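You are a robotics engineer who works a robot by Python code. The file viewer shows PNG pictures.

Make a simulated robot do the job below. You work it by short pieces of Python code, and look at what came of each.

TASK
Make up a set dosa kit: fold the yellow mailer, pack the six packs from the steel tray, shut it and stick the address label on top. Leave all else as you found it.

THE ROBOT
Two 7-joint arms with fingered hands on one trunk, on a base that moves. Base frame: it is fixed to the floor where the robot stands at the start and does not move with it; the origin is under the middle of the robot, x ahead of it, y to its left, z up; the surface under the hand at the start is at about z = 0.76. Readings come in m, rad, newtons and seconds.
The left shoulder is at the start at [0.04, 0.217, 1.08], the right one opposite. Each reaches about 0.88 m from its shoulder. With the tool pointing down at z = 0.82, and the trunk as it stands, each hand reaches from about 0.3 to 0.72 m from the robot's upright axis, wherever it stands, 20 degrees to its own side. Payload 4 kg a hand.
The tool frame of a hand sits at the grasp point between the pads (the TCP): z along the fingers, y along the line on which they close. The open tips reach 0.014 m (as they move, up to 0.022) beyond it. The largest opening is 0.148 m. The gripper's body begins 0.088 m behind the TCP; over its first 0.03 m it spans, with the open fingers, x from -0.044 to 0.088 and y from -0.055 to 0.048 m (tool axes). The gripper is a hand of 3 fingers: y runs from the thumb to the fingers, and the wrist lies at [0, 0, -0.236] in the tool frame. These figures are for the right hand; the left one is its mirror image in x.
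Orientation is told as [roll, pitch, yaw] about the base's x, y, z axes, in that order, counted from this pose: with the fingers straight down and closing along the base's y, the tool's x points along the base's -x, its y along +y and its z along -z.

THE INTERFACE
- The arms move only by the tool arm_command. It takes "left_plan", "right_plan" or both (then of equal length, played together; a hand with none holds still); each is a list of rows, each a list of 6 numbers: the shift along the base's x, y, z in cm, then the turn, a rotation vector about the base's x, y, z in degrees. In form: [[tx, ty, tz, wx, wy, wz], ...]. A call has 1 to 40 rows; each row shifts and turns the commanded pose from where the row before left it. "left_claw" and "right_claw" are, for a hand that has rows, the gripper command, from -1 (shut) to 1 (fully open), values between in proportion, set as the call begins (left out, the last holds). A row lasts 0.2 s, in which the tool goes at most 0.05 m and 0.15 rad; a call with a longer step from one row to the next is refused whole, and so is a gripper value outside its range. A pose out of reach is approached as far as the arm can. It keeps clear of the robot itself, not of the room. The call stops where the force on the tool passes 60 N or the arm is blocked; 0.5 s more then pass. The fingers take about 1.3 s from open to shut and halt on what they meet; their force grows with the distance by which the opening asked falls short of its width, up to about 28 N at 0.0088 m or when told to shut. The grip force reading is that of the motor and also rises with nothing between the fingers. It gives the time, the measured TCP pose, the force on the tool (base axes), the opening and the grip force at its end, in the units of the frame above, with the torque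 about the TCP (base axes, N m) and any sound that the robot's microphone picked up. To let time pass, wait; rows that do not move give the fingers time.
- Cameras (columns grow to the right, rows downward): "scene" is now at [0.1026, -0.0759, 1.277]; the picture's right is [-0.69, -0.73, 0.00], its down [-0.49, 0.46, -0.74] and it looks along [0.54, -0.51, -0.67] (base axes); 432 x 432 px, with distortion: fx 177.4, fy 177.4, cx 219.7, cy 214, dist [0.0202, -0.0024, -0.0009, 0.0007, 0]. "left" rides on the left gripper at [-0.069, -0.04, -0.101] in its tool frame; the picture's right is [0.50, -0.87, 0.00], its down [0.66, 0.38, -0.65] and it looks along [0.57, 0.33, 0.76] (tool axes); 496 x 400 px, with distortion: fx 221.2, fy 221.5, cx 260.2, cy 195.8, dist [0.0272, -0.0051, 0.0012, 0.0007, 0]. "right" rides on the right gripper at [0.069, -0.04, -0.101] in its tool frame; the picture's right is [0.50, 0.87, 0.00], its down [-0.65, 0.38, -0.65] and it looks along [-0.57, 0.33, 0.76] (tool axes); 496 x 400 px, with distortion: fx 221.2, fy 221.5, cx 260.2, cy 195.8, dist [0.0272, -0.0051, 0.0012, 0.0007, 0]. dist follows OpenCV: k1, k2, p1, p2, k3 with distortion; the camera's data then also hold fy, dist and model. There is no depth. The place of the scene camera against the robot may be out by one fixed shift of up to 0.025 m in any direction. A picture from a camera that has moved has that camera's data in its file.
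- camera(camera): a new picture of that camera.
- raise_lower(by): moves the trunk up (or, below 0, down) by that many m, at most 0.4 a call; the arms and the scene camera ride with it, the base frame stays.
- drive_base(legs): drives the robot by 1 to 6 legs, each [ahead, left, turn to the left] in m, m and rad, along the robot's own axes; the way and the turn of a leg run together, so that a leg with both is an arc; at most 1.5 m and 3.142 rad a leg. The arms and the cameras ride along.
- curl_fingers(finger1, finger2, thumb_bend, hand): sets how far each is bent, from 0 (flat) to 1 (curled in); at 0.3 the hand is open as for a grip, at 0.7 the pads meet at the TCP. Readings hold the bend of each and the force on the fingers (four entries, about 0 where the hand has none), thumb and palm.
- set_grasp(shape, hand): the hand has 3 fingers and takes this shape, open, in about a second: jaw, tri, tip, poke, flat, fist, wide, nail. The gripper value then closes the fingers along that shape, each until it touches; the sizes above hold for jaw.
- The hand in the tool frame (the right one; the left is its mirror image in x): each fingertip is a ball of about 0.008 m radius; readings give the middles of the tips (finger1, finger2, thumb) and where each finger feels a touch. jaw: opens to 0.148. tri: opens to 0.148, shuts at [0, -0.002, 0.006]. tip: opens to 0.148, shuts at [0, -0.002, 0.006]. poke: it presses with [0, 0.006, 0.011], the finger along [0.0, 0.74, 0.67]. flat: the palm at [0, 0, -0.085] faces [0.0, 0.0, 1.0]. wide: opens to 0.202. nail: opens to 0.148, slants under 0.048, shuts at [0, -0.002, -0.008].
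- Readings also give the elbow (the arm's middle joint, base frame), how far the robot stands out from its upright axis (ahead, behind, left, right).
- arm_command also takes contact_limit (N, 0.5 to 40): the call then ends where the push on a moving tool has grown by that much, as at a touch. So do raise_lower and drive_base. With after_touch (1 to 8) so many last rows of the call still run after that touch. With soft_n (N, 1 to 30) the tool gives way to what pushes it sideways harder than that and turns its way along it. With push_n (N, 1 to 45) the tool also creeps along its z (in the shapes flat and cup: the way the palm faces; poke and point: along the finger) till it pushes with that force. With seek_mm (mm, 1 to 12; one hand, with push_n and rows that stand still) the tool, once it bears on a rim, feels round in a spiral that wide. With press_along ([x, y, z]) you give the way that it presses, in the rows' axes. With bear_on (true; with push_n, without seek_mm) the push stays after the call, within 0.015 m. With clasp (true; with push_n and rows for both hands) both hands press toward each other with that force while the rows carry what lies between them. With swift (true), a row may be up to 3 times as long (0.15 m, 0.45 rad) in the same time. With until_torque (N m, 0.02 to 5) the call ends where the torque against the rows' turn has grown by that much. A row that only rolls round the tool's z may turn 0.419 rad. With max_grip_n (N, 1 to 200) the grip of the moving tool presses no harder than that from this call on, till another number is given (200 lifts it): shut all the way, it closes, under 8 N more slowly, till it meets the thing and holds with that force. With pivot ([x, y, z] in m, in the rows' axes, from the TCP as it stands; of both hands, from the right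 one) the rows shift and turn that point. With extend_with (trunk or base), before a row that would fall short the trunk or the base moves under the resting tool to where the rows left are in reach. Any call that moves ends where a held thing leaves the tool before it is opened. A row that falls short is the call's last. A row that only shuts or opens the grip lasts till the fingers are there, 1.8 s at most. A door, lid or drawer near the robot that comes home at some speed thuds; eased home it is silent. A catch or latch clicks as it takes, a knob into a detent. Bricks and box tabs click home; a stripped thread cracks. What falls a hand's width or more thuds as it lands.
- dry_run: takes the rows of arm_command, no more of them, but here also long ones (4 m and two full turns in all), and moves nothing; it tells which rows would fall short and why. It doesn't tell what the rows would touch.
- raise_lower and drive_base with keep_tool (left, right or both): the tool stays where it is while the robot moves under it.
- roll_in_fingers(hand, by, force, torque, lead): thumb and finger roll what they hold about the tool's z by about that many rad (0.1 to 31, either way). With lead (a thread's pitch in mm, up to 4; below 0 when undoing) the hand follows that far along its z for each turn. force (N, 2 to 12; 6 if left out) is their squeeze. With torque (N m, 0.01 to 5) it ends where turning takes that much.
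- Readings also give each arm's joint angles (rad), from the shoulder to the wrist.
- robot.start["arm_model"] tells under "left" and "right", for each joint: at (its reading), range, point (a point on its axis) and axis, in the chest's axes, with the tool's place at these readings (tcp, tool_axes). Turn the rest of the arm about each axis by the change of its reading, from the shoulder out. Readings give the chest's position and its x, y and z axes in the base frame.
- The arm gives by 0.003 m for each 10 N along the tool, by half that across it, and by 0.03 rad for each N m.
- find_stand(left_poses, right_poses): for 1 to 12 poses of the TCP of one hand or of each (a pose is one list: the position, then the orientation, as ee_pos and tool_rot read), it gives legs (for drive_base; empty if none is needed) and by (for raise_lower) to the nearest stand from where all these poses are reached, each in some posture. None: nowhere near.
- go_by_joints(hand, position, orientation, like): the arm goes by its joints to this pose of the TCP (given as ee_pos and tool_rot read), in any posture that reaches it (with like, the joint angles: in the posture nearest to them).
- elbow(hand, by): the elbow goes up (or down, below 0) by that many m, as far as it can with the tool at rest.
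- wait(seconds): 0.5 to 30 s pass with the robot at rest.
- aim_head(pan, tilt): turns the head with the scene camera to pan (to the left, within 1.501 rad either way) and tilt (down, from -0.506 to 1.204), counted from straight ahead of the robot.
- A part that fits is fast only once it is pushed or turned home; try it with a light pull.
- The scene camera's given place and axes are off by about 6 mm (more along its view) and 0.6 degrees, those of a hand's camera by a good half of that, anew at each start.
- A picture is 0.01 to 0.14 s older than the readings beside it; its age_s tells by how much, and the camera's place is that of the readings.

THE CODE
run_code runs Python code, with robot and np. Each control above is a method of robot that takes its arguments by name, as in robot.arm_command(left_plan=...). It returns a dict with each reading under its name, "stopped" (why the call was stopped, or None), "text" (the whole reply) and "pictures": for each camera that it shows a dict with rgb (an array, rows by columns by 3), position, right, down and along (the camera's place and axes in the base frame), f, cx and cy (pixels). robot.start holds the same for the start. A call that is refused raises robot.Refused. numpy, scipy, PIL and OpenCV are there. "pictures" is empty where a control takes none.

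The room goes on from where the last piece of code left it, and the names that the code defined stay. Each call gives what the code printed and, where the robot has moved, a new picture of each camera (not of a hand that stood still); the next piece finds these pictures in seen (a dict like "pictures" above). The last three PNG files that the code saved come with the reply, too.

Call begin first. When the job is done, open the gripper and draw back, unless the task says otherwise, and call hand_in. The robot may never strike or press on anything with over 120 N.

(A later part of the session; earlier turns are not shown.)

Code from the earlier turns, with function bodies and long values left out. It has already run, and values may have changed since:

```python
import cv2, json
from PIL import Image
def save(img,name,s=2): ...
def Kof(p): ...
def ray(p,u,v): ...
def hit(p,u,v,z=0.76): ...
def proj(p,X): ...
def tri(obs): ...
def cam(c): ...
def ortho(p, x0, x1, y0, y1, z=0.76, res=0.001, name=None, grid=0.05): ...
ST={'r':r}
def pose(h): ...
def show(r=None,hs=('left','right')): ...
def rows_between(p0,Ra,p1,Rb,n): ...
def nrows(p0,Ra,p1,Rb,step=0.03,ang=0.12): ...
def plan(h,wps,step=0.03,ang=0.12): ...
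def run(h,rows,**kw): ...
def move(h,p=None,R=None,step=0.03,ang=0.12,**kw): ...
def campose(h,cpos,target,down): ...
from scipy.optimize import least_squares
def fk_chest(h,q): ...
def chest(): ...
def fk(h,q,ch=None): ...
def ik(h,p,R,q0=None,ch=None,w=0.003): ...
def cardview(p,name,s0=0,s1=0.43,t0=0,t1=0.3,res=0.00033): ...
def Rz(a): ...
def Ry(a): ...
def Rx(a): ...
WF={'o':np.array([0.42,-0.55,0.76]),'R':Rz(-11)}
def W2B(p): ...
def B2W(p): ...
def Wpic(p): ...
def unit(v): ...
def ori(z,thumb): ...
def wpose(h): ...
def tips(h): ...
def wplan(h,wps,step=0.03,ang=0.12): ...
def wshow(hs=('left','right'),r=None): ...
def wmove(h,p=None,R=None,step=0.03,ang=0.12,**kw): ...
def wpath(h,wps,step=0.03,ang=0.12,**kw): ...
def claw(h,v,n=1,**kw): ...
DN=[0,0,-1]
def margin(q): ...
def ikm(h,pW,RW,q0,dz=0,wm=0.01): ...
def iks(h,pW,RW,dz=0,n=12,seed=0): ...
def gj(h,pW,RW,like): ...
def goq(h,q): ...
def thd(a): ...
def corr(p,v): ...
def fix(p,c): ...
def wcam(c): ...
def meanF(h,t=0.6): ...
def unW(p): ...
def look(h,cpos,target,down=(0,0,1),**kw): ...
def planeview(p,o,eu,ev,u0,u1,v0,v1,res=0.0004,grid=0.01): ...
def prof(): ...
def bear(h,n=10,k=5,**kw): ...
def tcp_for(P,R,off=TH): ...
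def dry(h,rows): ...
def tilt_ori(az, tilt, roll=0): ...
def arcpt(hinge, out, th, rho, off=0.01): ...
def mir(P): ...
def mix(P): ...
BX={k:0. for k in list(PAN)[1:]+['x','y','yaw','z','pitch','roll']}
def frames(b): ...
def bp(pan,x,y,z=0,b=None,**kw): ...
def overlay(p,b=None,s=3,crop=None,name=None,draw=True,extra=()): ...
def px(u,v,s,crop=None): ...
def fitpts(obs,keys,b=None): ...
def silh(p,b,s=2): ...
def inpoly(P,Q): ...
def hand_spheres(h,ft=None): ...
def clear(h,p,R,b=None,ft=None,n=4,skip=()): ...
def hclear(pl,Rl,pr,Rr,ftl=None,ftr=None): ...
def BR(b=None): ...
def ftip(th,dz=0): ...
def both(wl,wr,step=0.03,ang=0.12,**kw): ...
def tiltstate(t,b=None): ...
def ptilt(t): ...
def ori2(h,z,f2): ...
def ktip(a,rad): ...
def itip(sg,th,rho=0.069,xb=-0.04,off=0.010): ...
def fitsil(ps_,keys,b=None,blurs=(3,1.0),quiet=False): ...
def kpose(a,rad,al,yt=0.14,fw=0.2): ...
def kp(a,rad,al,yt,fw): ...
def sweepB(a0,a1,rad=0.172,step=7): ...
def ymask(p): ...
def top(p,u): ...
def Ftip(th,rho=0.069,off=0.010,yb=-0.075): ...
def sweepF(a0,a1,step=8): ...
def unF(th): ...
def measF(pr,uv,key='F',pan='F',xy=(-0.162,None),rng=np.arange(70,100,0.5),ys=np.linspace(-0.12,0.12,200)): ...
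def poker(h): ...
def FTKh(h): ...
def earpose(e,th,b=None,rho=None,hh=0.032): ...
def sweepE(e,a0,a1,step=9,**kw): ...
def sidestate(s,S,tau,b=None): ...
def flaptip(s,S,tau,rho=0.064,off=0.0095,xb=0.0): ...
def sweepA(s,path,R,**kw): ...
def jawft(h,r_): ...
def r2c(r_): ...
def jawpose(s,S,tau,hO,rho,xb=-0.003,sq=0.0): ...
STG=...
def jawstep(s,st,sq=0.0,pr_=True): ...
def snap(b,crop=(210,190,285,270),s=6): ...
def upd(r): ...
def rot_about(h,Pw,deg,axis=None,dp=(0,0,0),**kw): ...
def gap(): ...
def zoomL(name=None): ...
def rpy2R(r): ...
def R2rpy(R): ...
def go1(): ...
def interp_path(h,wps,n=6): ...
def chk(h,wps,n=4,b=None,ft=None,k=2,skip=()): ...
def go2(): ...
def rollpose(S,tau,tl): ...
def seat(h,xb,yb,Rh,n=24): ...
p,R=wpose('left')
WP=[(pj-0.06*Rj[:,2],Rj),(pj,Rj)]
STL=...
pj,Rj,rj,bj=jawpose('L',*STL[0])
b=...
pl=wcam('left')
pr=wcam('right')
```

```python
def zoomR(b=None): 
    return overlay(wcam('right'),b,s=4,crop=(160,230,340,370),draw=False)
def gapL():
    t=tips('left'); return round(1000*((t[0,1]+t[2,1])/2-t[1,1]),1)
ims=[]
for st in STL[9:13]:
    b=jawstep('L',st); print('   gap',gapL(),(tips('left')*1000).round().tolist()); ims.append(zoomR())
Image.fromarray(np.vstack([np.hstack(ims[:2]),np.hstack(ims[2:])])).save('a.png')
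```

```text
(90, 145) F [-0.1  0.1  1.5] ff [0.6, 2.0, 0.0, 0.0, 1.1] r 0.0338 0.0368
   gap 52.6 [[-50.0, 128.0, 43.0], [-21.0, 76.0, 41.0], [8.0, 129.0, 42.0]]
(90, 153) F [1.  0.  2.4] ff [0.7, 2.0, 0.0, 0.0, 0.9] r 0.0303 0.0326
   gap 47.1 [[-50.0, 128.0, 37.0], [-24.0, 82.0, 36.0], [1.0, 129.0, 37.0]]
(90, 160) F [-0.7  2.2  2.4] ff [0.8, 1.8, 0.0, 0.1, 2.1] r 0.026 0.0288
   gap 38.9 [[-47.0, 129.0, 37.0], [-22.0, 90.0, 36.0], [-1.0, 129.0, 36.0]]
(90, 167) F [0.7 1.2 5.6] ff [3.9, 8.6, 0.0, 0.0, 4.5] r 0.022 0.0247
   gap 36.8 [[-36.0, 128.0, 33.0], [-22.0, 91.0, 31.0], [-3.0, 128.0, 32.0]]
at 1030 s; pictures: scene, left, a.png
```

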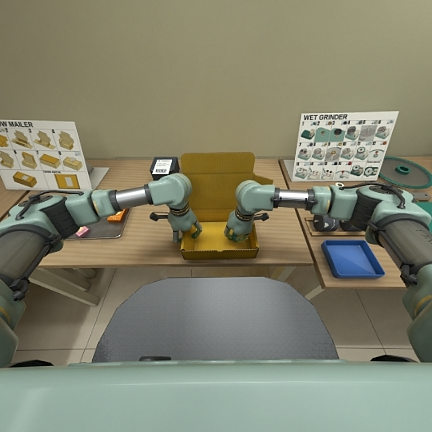

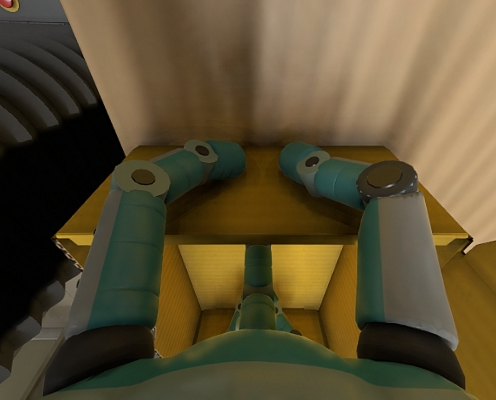

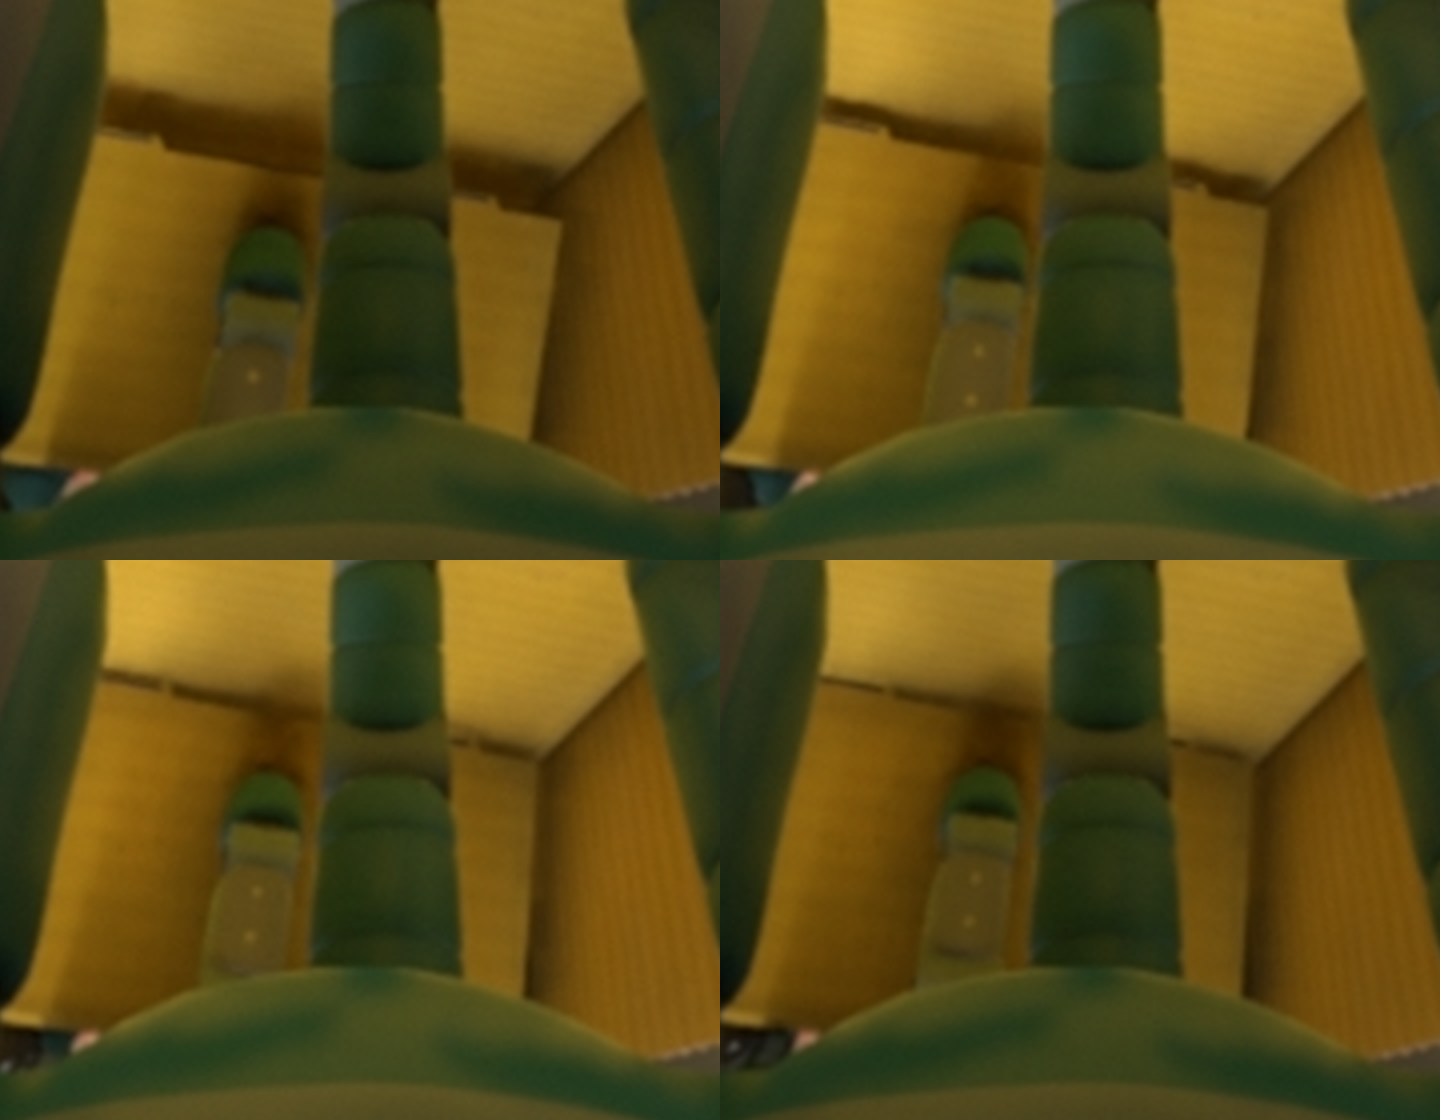

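```python
p,R=wpose('left'); ims=[]
pj,Rj,rj,bj=jawpose('L',*STL[-1]); print(p*1000,pj*1000)
wmove('left',p+[0,0.001,0.002],Rj,step=0.003,ang=0.04); print(meanF('left',0.5).round(1),ST['r']['left_finger forces'],gapL())
for g,rr,dy in ((20,0.016,0.0015),(26,0.0135,0.0015)):
    p,R=wpose('left')
    upd(robot.arm_command(left_plan=wplan('left',[(p+[0,dy,0.0005],None)])+[[0]*6]*3,left_claw=r2c(rr),max_grip_n=g)); F=meanF('left',0.6)
    print(g,'F',F.round(1),'ff',ST['r']['left_finger forces'],'gap',gapL()); ims.append(zoomR())
Image.fromarray(np.hstack(ims)).save('a.png')
```

```text
[-22.08047628 116.57531609  36.5       ] [-23.28557107 121.05047627  33.6619105 ]
[ 1.5 -1.3  2.9] [3.0, 9.2, 0.0, 0.1, 3.6, 0.0] 36.9
20 F [ 2.5 -1.3  1.6] ff [9.3, 22.0, 0.1, 0.1, 11.2, 0.1] gap 33.7
26 F [-0.5 -0.5 -0.1] ff [8.8, 15.2, 0.1, 0.1, 6.3, 0.0] gap 26.4
at 1037 s; pictures: scene, left, a.png
```

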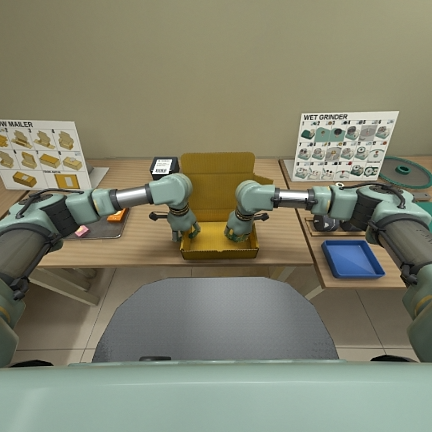

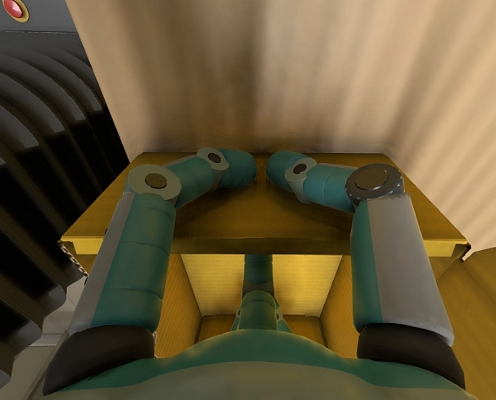

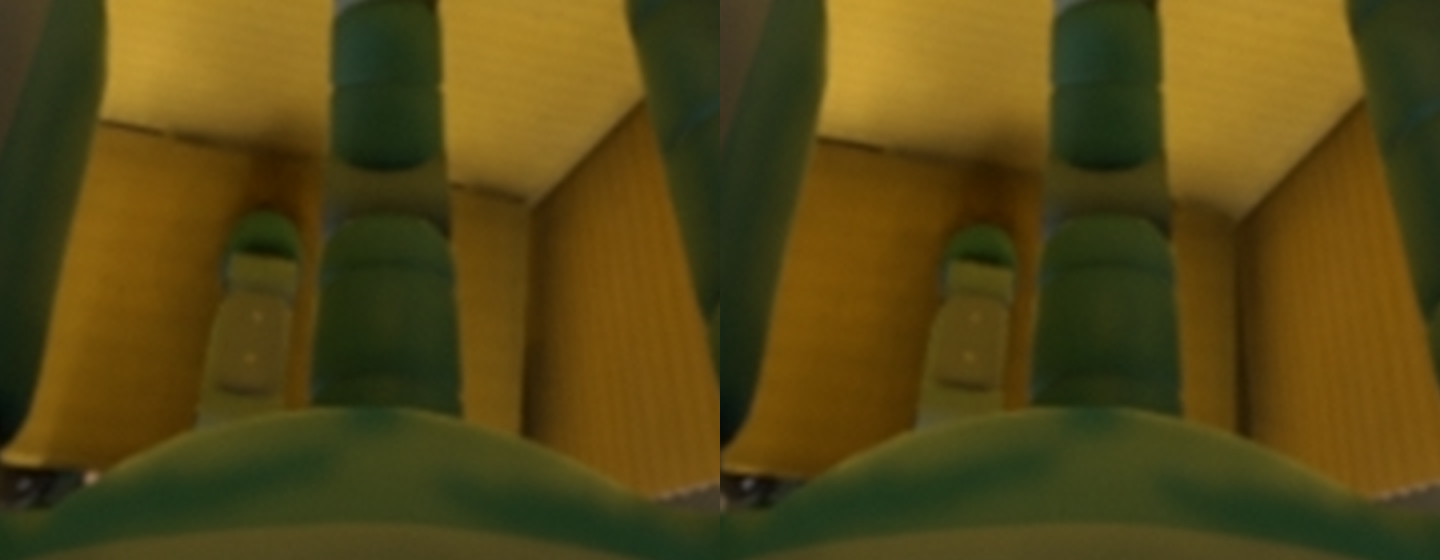

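```python
ims=[]
for g,rr in ((26,0.011),(26,0.018),(26,0.026)):
    claw('left',r2c(rr),n=4,max_grip_n=g); F=meanF('left',0.6)
    print(g,rr,'F',F.round(1),'ff',ST['r']['left_finger forces'],'gap',gapL()); ims.append(zoomR())
im=np.hstack(ims); Image.fromarray(im).resize((im.shape[1]*3//4,im.shape[0]*3//4)).save('a.png')
```

```text
26 0.011 F [ 0.6  1.9 -0.2] ff [12.4, 22.1, 0.1, 0.0, 13.7, 0.1] gap 19.5
  !! heard : click, click, click, click
26 0.018 F [-0.5 -0.1  1. ] ff [0.2, 0.7, 0.0, 0.0, 0.6, 0.0] gap 24.7
26 0.026 F [-0.   0.1  0.1] ff [0.1, 0.0, 0.1, 0.2, 0.0, 0.0] gap 39.2
at 1044 s; pictures: scene, left, a.png
```

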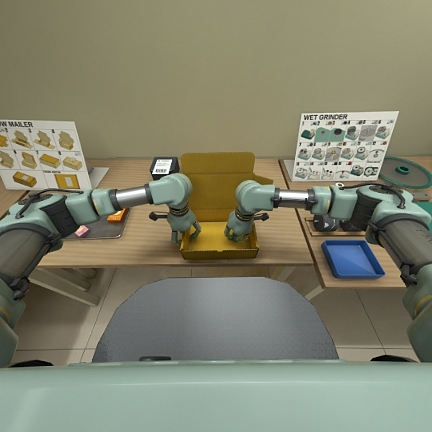

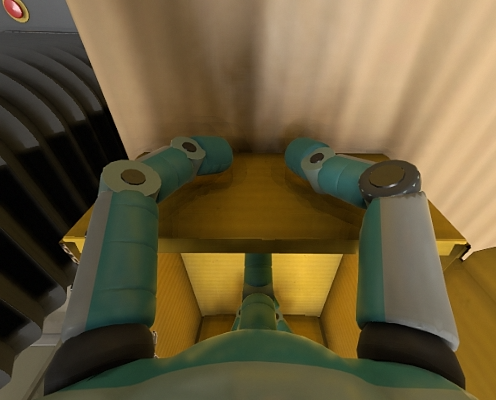

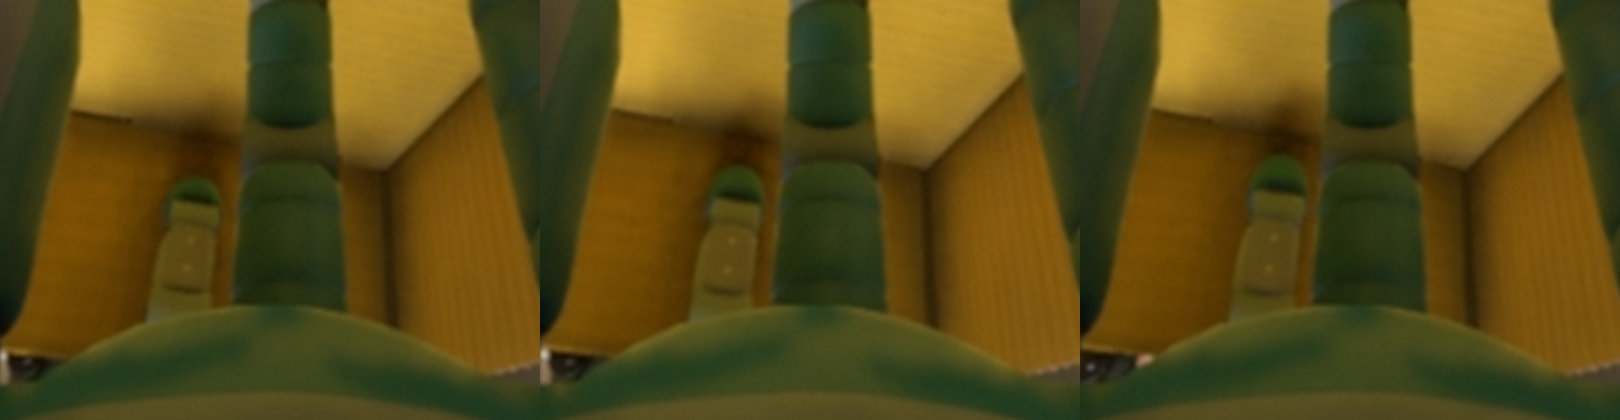

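```python
BX.update(SL=90,sL=90,IL=90,F=89,B=89)
claw('left',r2c(0.032),n=2,max_grip_n=200)
p,R=wpose('left'); wmove('left',p+[0,0,0.10],None,step=0.015)
p,R=wpose('right'); wmove('right',p+[0,0.004,0.015],None,step=0.008); wmove('right',p+[-0.01,0.01,0.13],None)
wmove('right',np.array([-0.08,-0.20,0.20]),None)
wmove('left',np.array([-0.06,0.28,0.20]),ori(DN,thd(30)))
claw('left',1,n=1)
wshow()
ps=wcam('scene'); overlay(ps,s=6,crop=(0,140,290,280),name='a.png',draw=False)
Image.fromarray(snap(BX,crop=(150,140,290,270),s=6)).save('c.png')
```

```text
left W [-62.8 280.2 200.1] z [ 0. -0. -1.] th [ 0.86  0.5  -0.  ] F [ 0.9 -0.   0.2] w 0.1468 ff [0.1, 0.0, 0.0, 0.1, 0.0] q [1.46, 1.01, -1.41, 2.08, 2.24, -2.04, -0.88]
right W [ -81.5 -200.1  198.4] z [ 0.04  0.14 -0.99] th [ 0.97 -0.26  0.  ] F [-0.2 -0.5  0.2] w 0.0001 ff [0.0, 0.0, 0.0, 0.1, 0.0] q [1.59, 0.92, -1.59, 2.22, 2.09, -1.7, -1.05]
   left_mean force : [-0.36, 0.04, -0.3]
   right_mean force : [-0.19, 0.13, 0.24]
   left joints allow a turn about the tool's z of : [2.618, -4.363]
at 1056 s; pictures: scene, right, left, a.png, c.png
```

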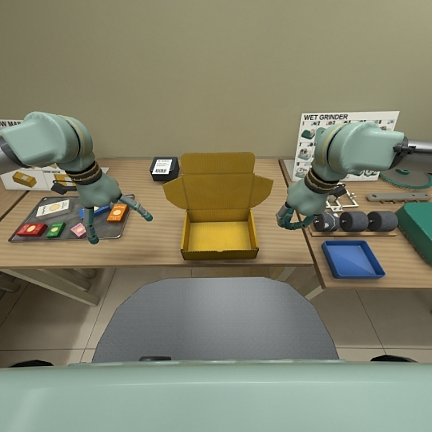

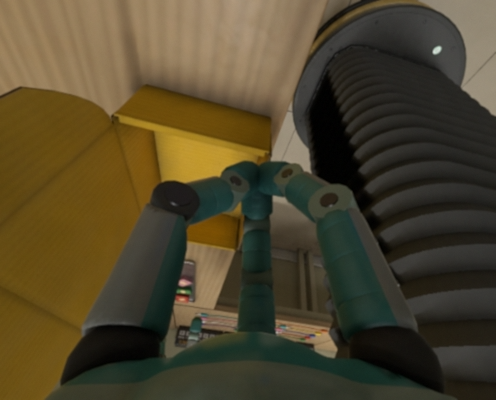

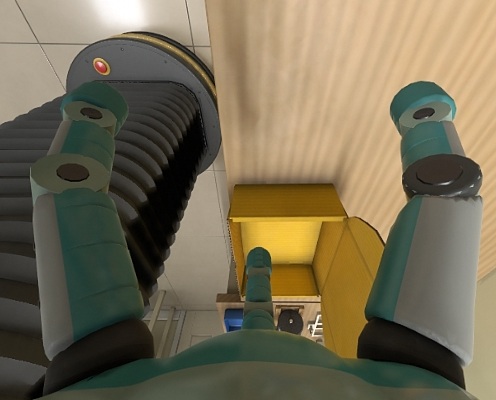

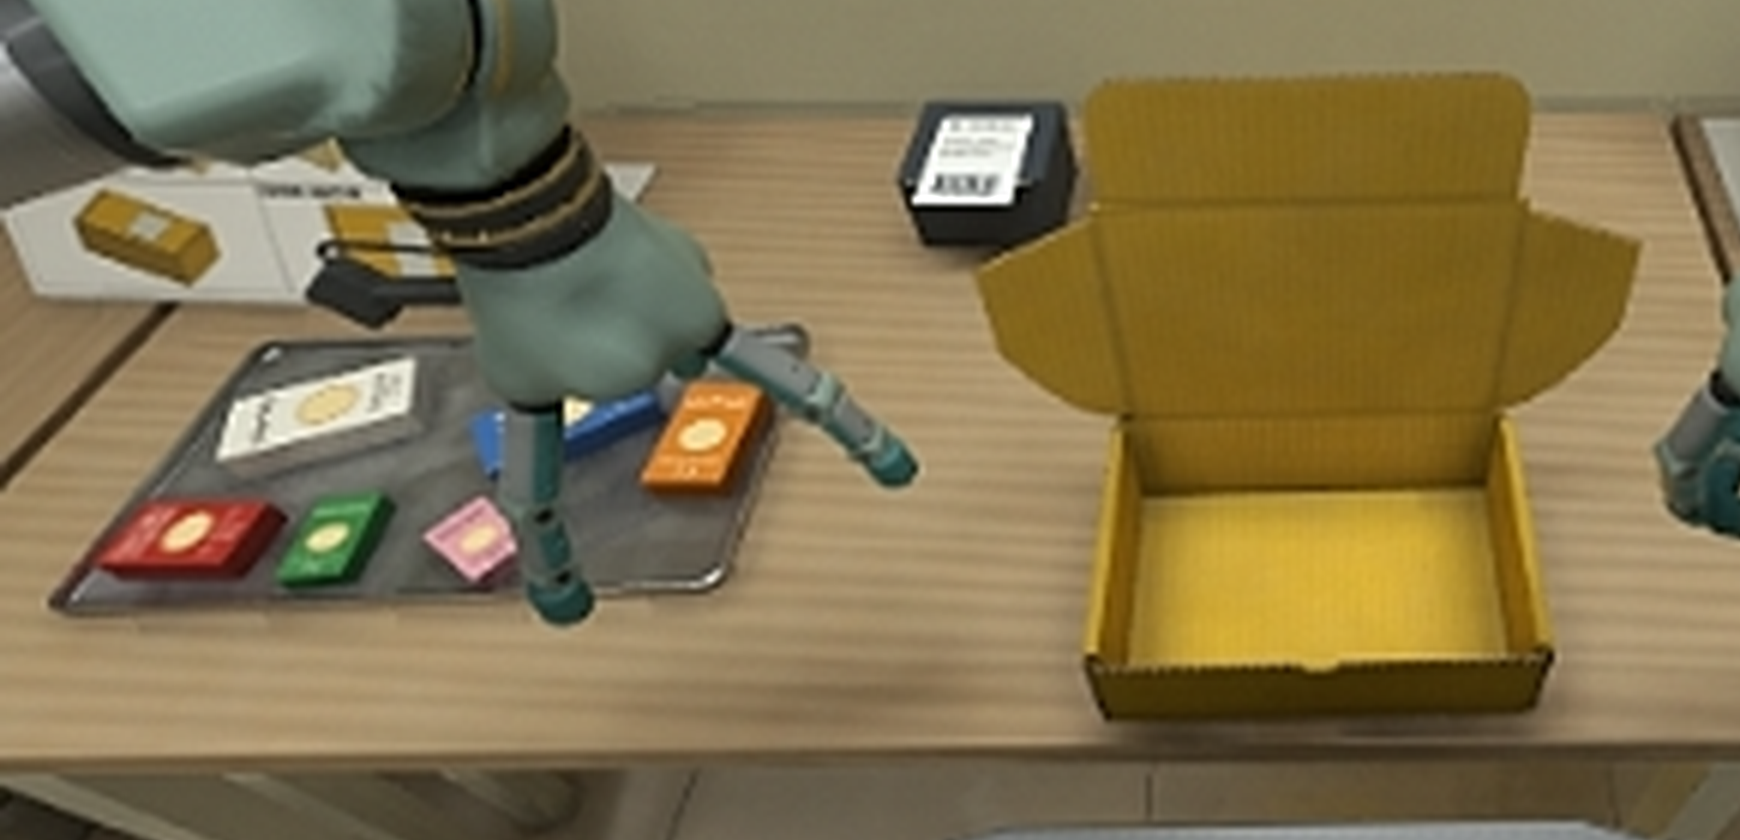

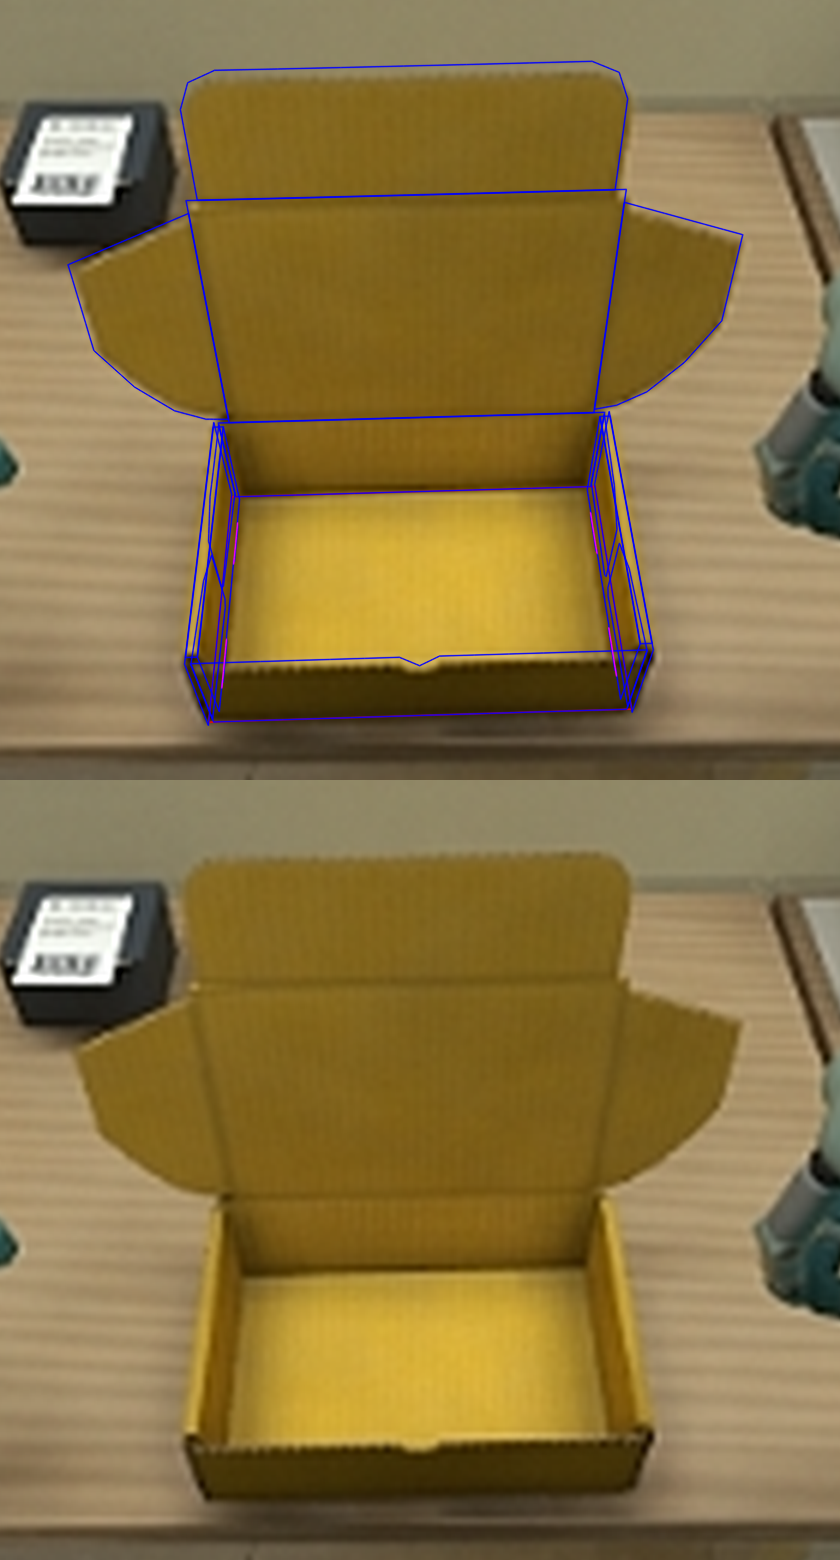

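```python
ps=wcam('scene')
for n,uv,z in (('white',(325,403),0.035),('blue',(572,408),0.03),('orange',(702,436),0.03),('red',(187,530),0.025),('green',(325,537),0.025),('pink',(480,540),0.025),('trayFL',(50,608),0.012),('trayFR',(720,592),0.012),('trayBL',(260,342),0.012),('trayBR',(812,325),0.012),('card',(35,297),0),('cardR',(400,300),0)):
    print(n,hit(ps,(uv[0]+0.5)/6-0.5,(uv[1]+0.5)/6-0.5+140,z).round(3))
```

```text
white [0.124 0.693 0.035]
blue [0.123 0.523 0.03 ]
orange [0.096 0.422 0.03 ]
red [0.023 0.73  0.025]
green [0.017 0.638 0.025]
pink [0.014 0.537 0.025]
trayFL [-0.028  0.793  0.012]
trayFR [-0.019  0.377  0.012]
trayBL [0.206 0.807 0.012]
trayBR [0.224 0.39  0.012]
card [0.269 1.034 0.   ]
cardR [0.266 0.741 0.   ]
at 1056 s; pictures: none, as the robot has not moved
```

```python
def P6(p,R): return list(map(float,np.r_[W2B(np.array(p,float)),R2rpy(WF['R']@R)]))
def robW():
    x,y,hd=ST['r']['robot x, y, heading']; p=B2W(np.array([x,y,0.761])); return p[:2],np.degrees(hd)+11.4
print(robW(), WF, B2W(np.array(ST['r']['chest position'])))
poses=[]
for p in ((0.124,0.693),(0.023,0.73),(0.096,0.422),(0.02,-0.07),(-0.06,-0.07),(-0.06,0.06)):
    for z in (0.02,0.15): poses.append(P6([p[0],p[1],z],ori(DN,thd(0))))
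r=robot.find_stand(left_poses=poses); print(r['text'])
```

```text
(array([-0.48201836, -0.00452393]), np.float64(0.8002807900797713)) {'o': array([ 0.40220289, -0.55193979,  0.761     ]), 'R': array([[ 0.98027117,  0.19765734,  0.        ],
       [-0.19765734,  0.98027117, -0.        ],
       [-0.        ,  0.        ,  1.        ]])} [-0.47964193 -0.00669708  0.4331    ]
legs: [[0.075, 0.15, 0.0], [0.0, 0.0, -0.524]]
by: -0.1
at 1056 s; pictures: scene
```

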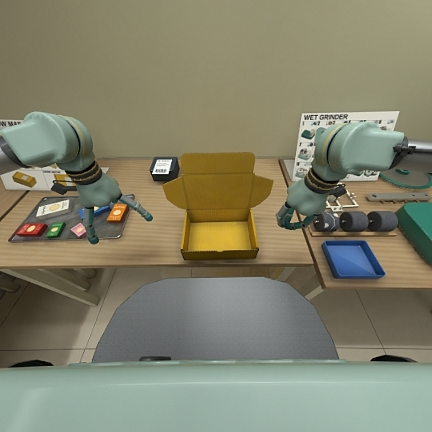

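```python
both([(np.array([-0.17,0.39,0.28]),ori(DN,thd(50)))],[(np.array([-0.17,-0.30,0.26]),ori(DN,thd(-15)))])
wshow()
r=upd(robot.drive_base(legs=[[0,0.16,0],[0,0,-0.49]])); print(robW())
r=upd(robot.drive_base(legs=[[0.062,0.032,0]])); print(robW())
wshow()
```

```text
left W [-167.8  389.6  282.7] z [-0.  0. -1.] th [0.65 0.76 0.  ] F [ 0.3 -0.6  0.1] w 0.1468 ff [0.1, 0.1, 0.0, 0.0, 0.1] q [1.74, 1.44, -1.42, 2.26, 2.6, -2.26, -0.63]
right W [-168.7 -300.5  260.1] z [ 0. -0. -1.] th [ 0.97 -0.26  0.  ] F [0.3 0.2 0.2] w 0.0001 ff [0.1, 0.0, 0.1, 0.1, 0.0] q [1.87, 1.22, -1.65, 2.45, 2.44, -1.98, -0.99]
   left joints allow a turn about the tool's z of : [2.443, -3.665]
   right joints allow a turn about the tool's z of : [4.363, -2.443]
(array([-0.48511203,  0.15450198]), np.float64(-27.045468053278242))
(array([-0.41673237,  0.15839452]), np.float64(-26.644397596686666))
left W [ 46.9 365.2 281.6] z [-0.  0. -1.] th [ 0.92  0.38 -0.  ] F [-0.3 -0.8  0.5] w 0.1468 ff [0.0, 0.0, 0.0, 0.1, 0.0] q [1.74, 1.44, -1.42, 2.26, 2.6, -2.26, -0.62]
right W [-272.1 -247.6  261.1] z [ 0. -0. -1.] th [ 0.74 -0.67  0.  ] F [0.7 0.4 0.6] w 0.0001 ff [0.0, 0.0, 0.1, 0.0, 0.0] q [1.87, 1.22, -1.65, 2.45, 2.45, -1.98, -0.98]
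at 1063 s; pictures: scene, right, left
```

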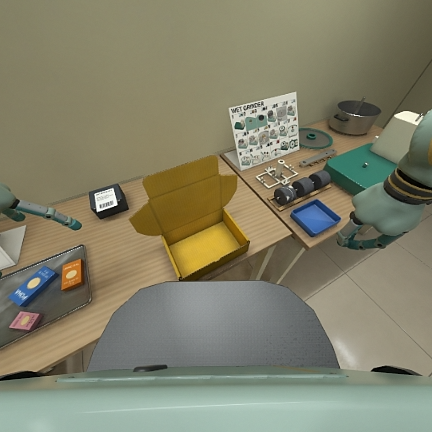

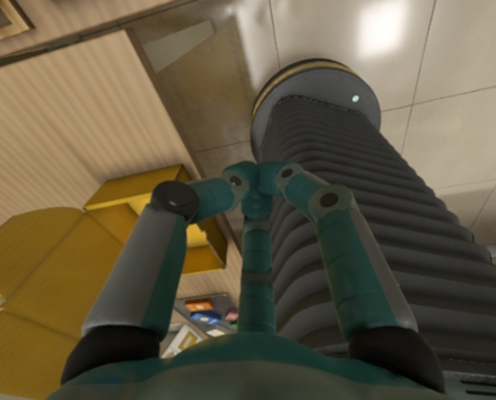

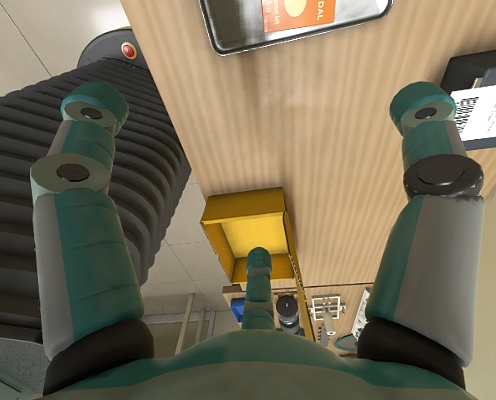

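```python
upd(robot.raise_lower(by=-0.08)); wshow(('left',))
VW={}
def view(name,p,R,h='left'):
    rows=wplan(h,[(np.array(p,float),R)],step=0.04,ang=0.14)
    t=robot.dry_run(**{h+'_plan':rows[:40]})['text'].split('\n')[0]
    if 'every row' not in t: print(name,t); return False
    run(h,rows); VW[name]=wcam(h); return True
view('v1',(0.09,0.47,0.17),ori(DN,thd(30)))
view('v2',(0.07,0.63,0.17),ori(DN,thd(30)))
view('v3',(0.06,0.66,0.15),ori(DN,thd(120)))
view('v4',(0.06,0.48,0.15),ori(DN,thd(120)))
wshow(('left',))
for i,k in enumerate(('v1','v2','v3','v4')):
    if k in VW: pass
ims=[np.array(Image.fromarray(VW[k]['rgb']).resize((868,700),Image.LANCZOS)) for k in VW]
while len(ims)<4: ims.append(ims[-1]*0)
Image.fromarray(np.vstack([np.hstack(ims[:2]),np.hstack(ims[2:4])])).save('a.png')
```

```text
left W [ 48.1 365.5 202.8] z [-0.  0. -1.] th [ 0.92  0.38 -0.  ] F [-0.4  1.  -0.3] w 0.1468 ff [0.1, 0.0, 0.0, 0.1, 0.0] q [1.79, 1.44, -1.47, 2.25, 2.61, -2.25, -0.62]
left W [ 58.6 479.8 152.8] z [ 0.    0.01 -1.  ] th [-0.5   0.87  0.  ] F [ 0.  -0.6  0.4] w 0.1468 ff [0.0, 0.0, 0.1, 0.0, 0.1] q [1.31, 1.74, -1.21, 2.14, 2.32, -2.0, 0.49]
   left joints allow a turn about the tool's z of : [3.491, -2.618]
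at 1073 s; pictures: scene, right, left, a.png
```

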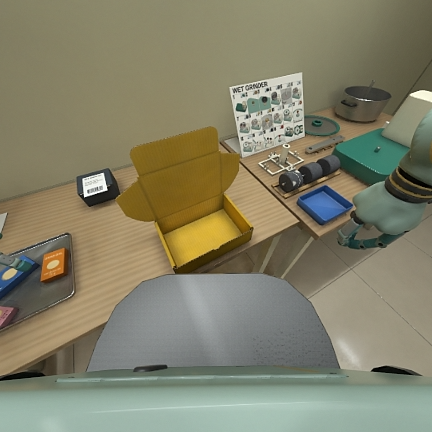

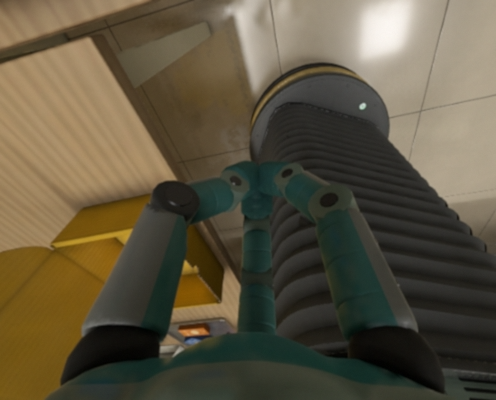

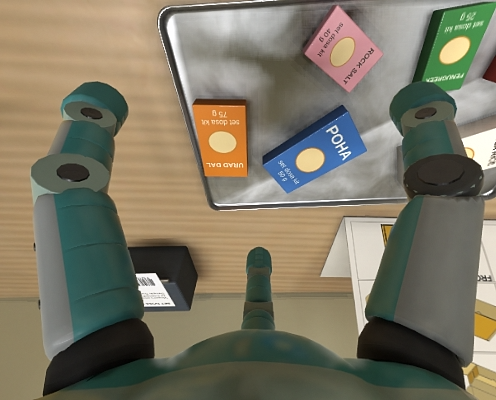

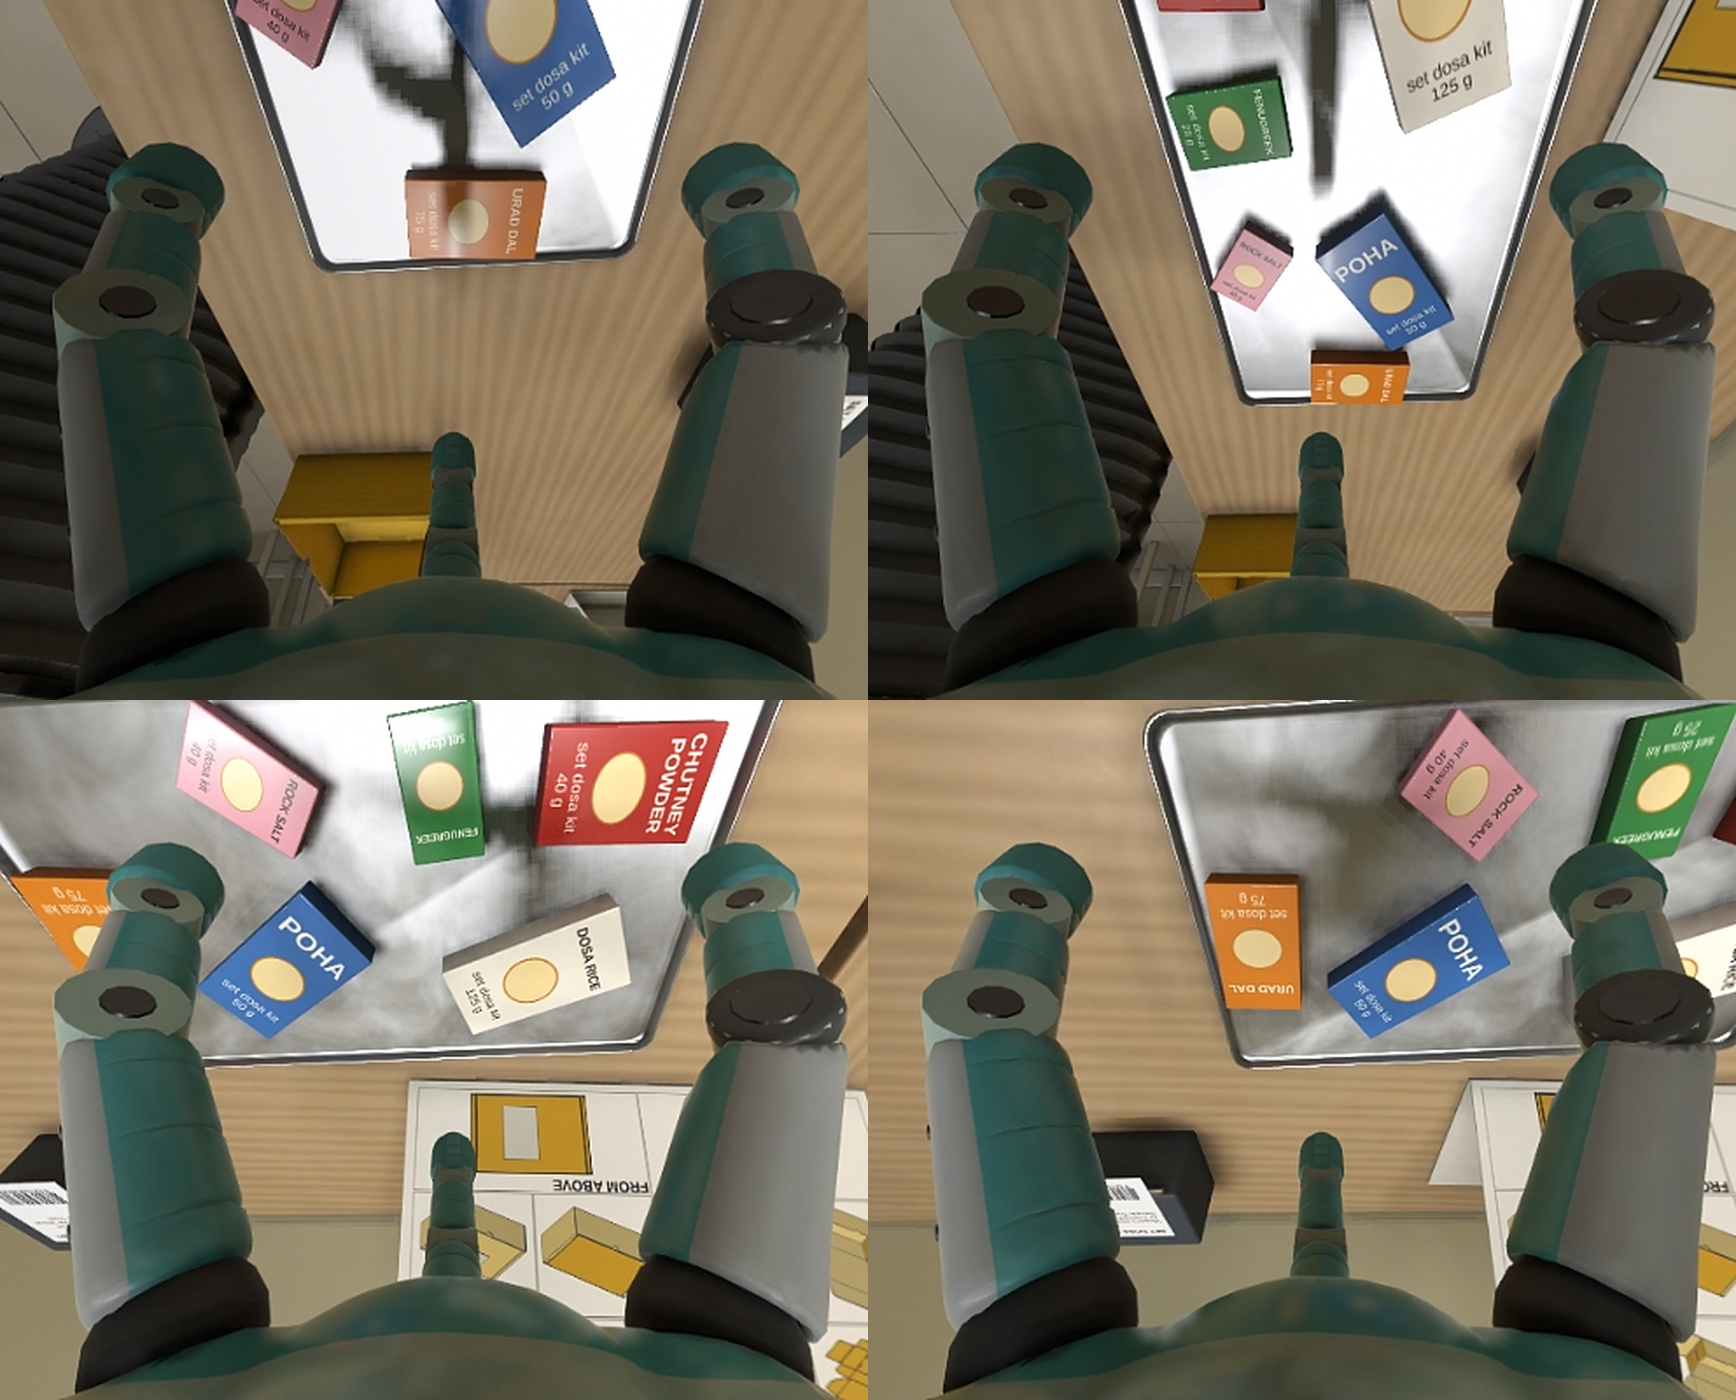

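```python
view('v5',(0.05,0.60,0.15),ori(DN,thd(185)))
view('v6',(0.07,0.74,0.16),ori(DN,thd(60)))
ims=[np.array(Image.fromarray(VW[k]['rgb']).resize((992,800),Image.LANCZOS)) for k in ('v5','v6') if k in VW]
Image.fromarray(np.hstack(ims)).save('a.png')
def c175(x,y,ox=0,oy=0): return ((x-ox+0.5)/1.75-0.5,(y-oy+0.5)/1.75-0.5)
OBS={'green':[('v2',[c175(*q,868) for q in [(1166,95),(1279,78),(1292,157),(1190,170)]]),('v3',[c175(*q,0,700) for q in [(387,715),(484,855),(416,865)]])],
'pink':[('v2',[c175(*q,868) for q in [(1245,229),(1293,250),(1256,311),(1211,289)]]),('v3',[c175(*q,0,700) for q in [(193,701),(321,791),(293,858),(175,786)]]),('v4',[c175(*q,868,700) for q in [(1460,709),(1537,797),(1479,862),(1399,795)]])],
'blue':[('v2',[c175(*q,868) for q in [(1315,259),(1384,214),(1451,320),(1397,348)]]),('v3',[c175(*q,0,700) for q in [(303,891),(370,960),(270,1038),(199,989)]]),('v4',[c175(*q,868,700) for q in [(1328,990),(1474,891),(1508,963),(1369,1038)]]),('v1',[c175(523,147),c175(616,75)])],
'orange':[('v2',[c175(*q,868) for q in [(1311,364),(1410,365),(1405,404),(1312,403)]]),('v4',[c175(*q,868,700) for q in [(1205,882),(1299,881),(1301,1009),(1226,1009)]]),('v1',[c175(*q) for q in [(405,179),(546,180),(534,259),(410,256)]])],
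'red':[('v3',[c175(*q,0,700) for q in [(550,728),(728,721),(687,843),(538,844)]])],
'white':[('v3',[c175(*q,0,700) for q in [(443,973),(620,906),(632,982),(473,1035)]]),('v2',[c175(1405,133,868),c175(1511,88,868)])]}
def corners(v,z=None):
    x,y,a,L,Wd,H=v; e=np.array([np.cos(np.radians(a)),np.sin(np.radians(a)),0]); f=np.array([-e[1],e[0],0])
    return np.array([[x,y,H if z is None else z]+sx*L/2*e+sy*Wd/2*f for sx,sy in((1,1),(-1,1),(-1,-1),(1,-1))])
def fitpack(obs,fixH=None):
    P=np.array([hit(VW[n],u_,v_,0.028) for n,l in obs for u_,v_ in l])
    (cx,cy),(w_,h_),a=cv2.minAreaRect((P[:,:2]*1000).astype(np.float32))
    if w_<h_: w_,h_,a=h_,w_,a+90
    def f(v):
        C=corners(v); out=[]
        for n,l in obs:
            uv=proj(VW[n],C)
            for q in l: d=uv-q; out+=list(d[np.argmin((d**2).sum(1))])
        return np.r_[out,(v[5]-0.028)*5]
    s=least_squares(f,[cx/1000,cy/1000,a,w_/1000,h_/1000,0.028],x_scale=[.001,.001,1,.001,.001,.001]); return s.x,np.abs(s.fun).max()
PK={}
for k,o in OBS.items():
    PK[k],e=fitpack(o); print(k,(PK[k]*[1000,1000,1,1000,1000,1000]).round(1),round(e,1))
```

```text
green [ 18.  653.5   7.4  65.6  39.8  13.6] 1.1
pink [ 17.2 556.9  55.8  59.9  39.   16.7] 3.2
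blue [121.7 545.2 127.3 108.9  56.   22.5] 2.5
orange [104.6 439.4 179.2  89.6  54.3  22.5] 2.3
red [ 14.5 743.4  91.1  77.7  47.6  28. ] 1.0
white [122.7 717.4 113.  117.4  57.3  24. ] 1.5
at 1079 s; pictures: scene, left, a.png
```

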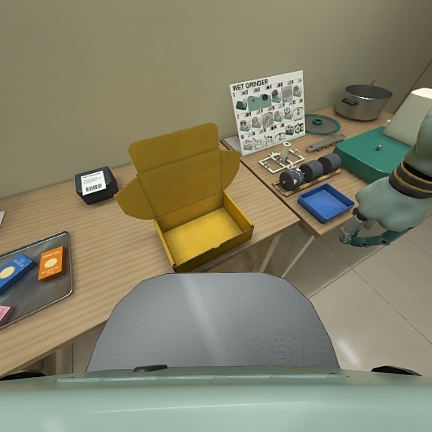

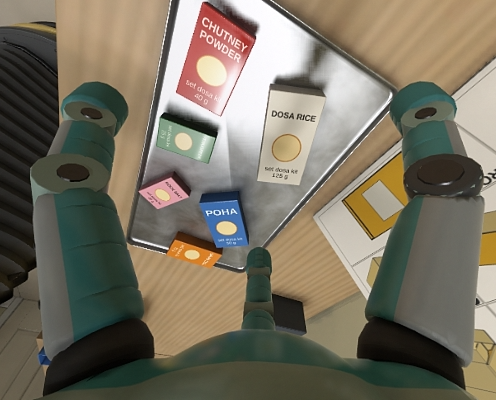

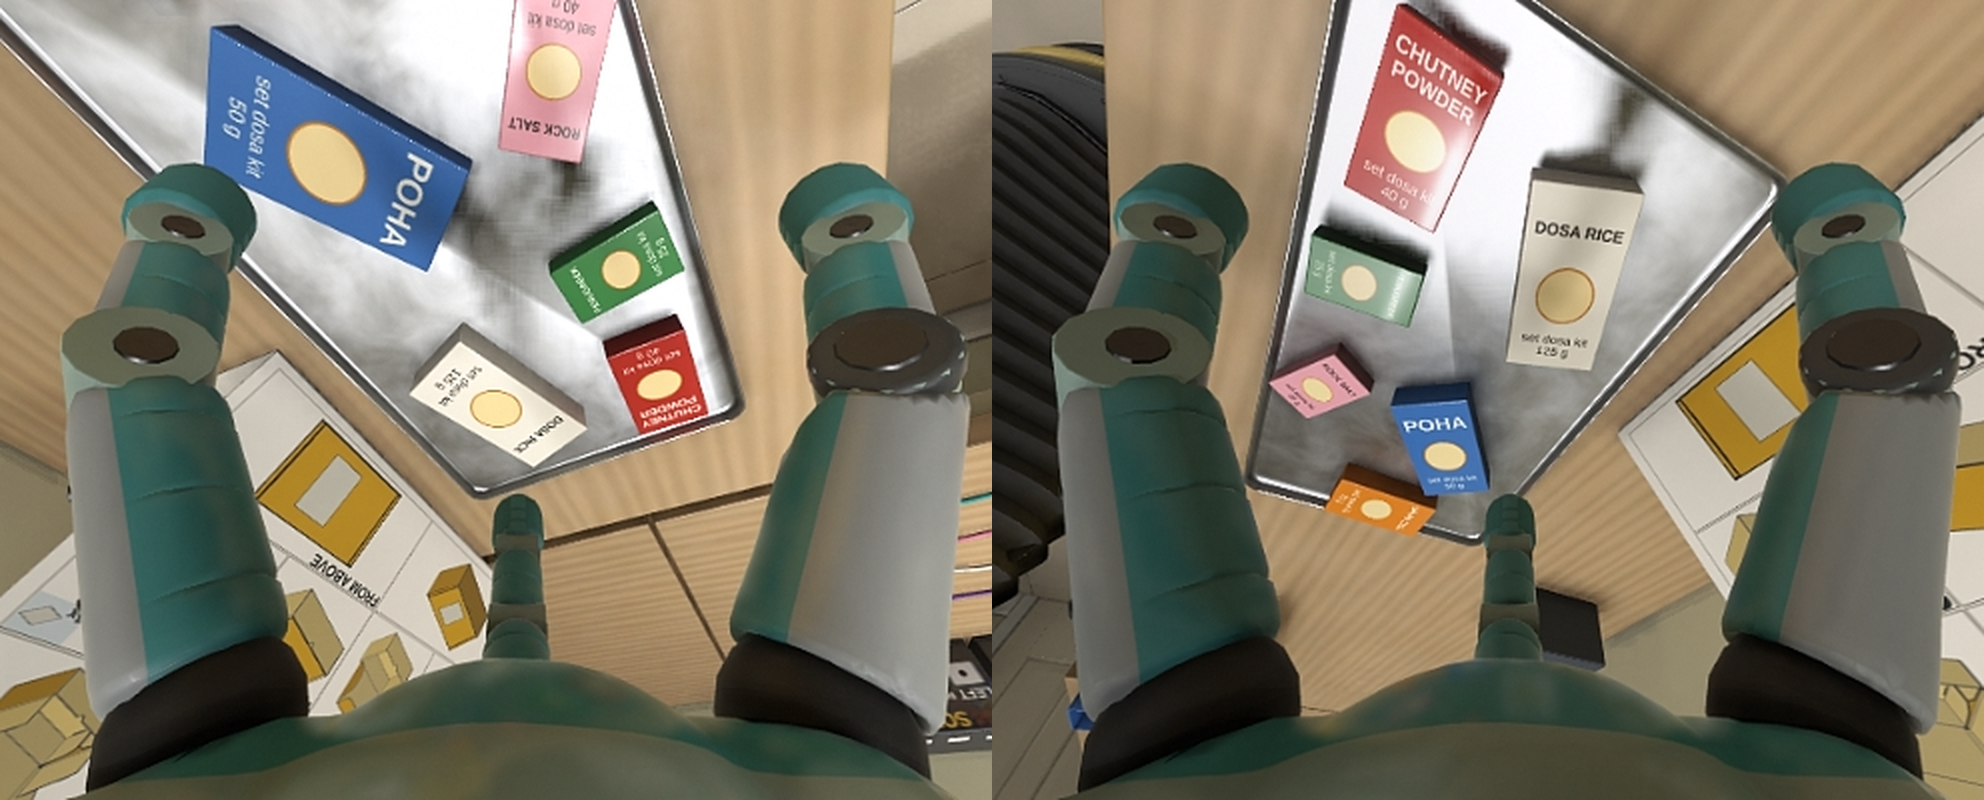

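```python
def c2(x,y,ox=0): return ((x-ox+0.5)/2-0.5,(y+0.5)/2-0.5)
add={'blue':([(210,36),(471,169),(428,270)],[(1392,404),(1472,399),(1490,491),(1426,494)]),'pink':([(499,148),(582,163)],[(1335,353),(1371,386),(1306,417),(1269,380)]),
'green':([(551,271),(656,213),(684,268),(584,323)],[(1315,236),(1427,274),(1410,327),(1305,291)]),'white':([(410,394),(465,341),(588,428),(533,466)],[(1532,181),(1643,192),(1592,369),(1507,361)]),
'red':([(606,355),(681,331),(708,417),(640,434)],[(1397,10),(1503,73),(1436,232),(1344,186)])}
for k,(a5,a6) in add.items(): OBS[k]+=[('v5',[c2(*q) for q in a5]),('v6',[c2(*q,992) for q in a6])]
for k,o in OBS.items():
    PK[k],e=fitpack(o); print(k,(PK[k]*[1000,1000,1,1000,1000,1000]).round(1),round(e,1))
def drawpacks(p,s=2,PKs=None,im=None,z0=0.001):
    if im is None: im=np.array(Image.fromarray(p['rgb']).resize((int(p['rgb'].shape[1]*s),int(p['rgb'].shape[0]*s)),Image.LANCZOS))
    for k,v in (PKs or PK).items():
        T=corners(v); Bm=corners(v,z0)
        if ((np.r_[T,Bm]-p['position'])@p['along']).min()<0.03: continue
        for a,c in [(T[i],T[(i+1)%4]) for i in range(4)]+[(T[i],Bm[i]) for i in range(4)]+[(Bm[i],Bm[(i+1)%4]) for i in range(4)]:
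            P=a+np.linspace(0,1,5)[:,None]*(c-a); cv2.polylines(im,[np.round(((proj(p,P)+0.5)*s-0.5)*16).astype(np.int32)],False,(0,255,255),1,cv2.LINE_AA,4)
    return im
Image.fromarray(drawpacks(VW['v5'],3)[:800,200:1200]).save('a.png'); Image.fromarray(drawpacks(VW['v3'],3)[:700,:1400]).save('b.png'); Image.fromarray(drawpacks(VW['v6'],3)[:850,350:1250]).save('c.png')
```

```text
green [ 17.6 654.2   7.4  64.   39.   17.9] 2.1
pink [ 16.7 557.2  56.1  60.   38.8  16.8] 3.1
blue [121.3 545.9 127.4 108.8  55.7  23.4] 3.3
orange [104.6 439.4 179.2  89.6  54.3  22.5] 2.3
red [ 15.1 744.9  91.3  78.7  48.   23.7] 2.3
white [120.2 716.5 113.7 114.   56.9  27.8] 2.5
at 1079 s; pictures: a.png, b.png, c.png
```

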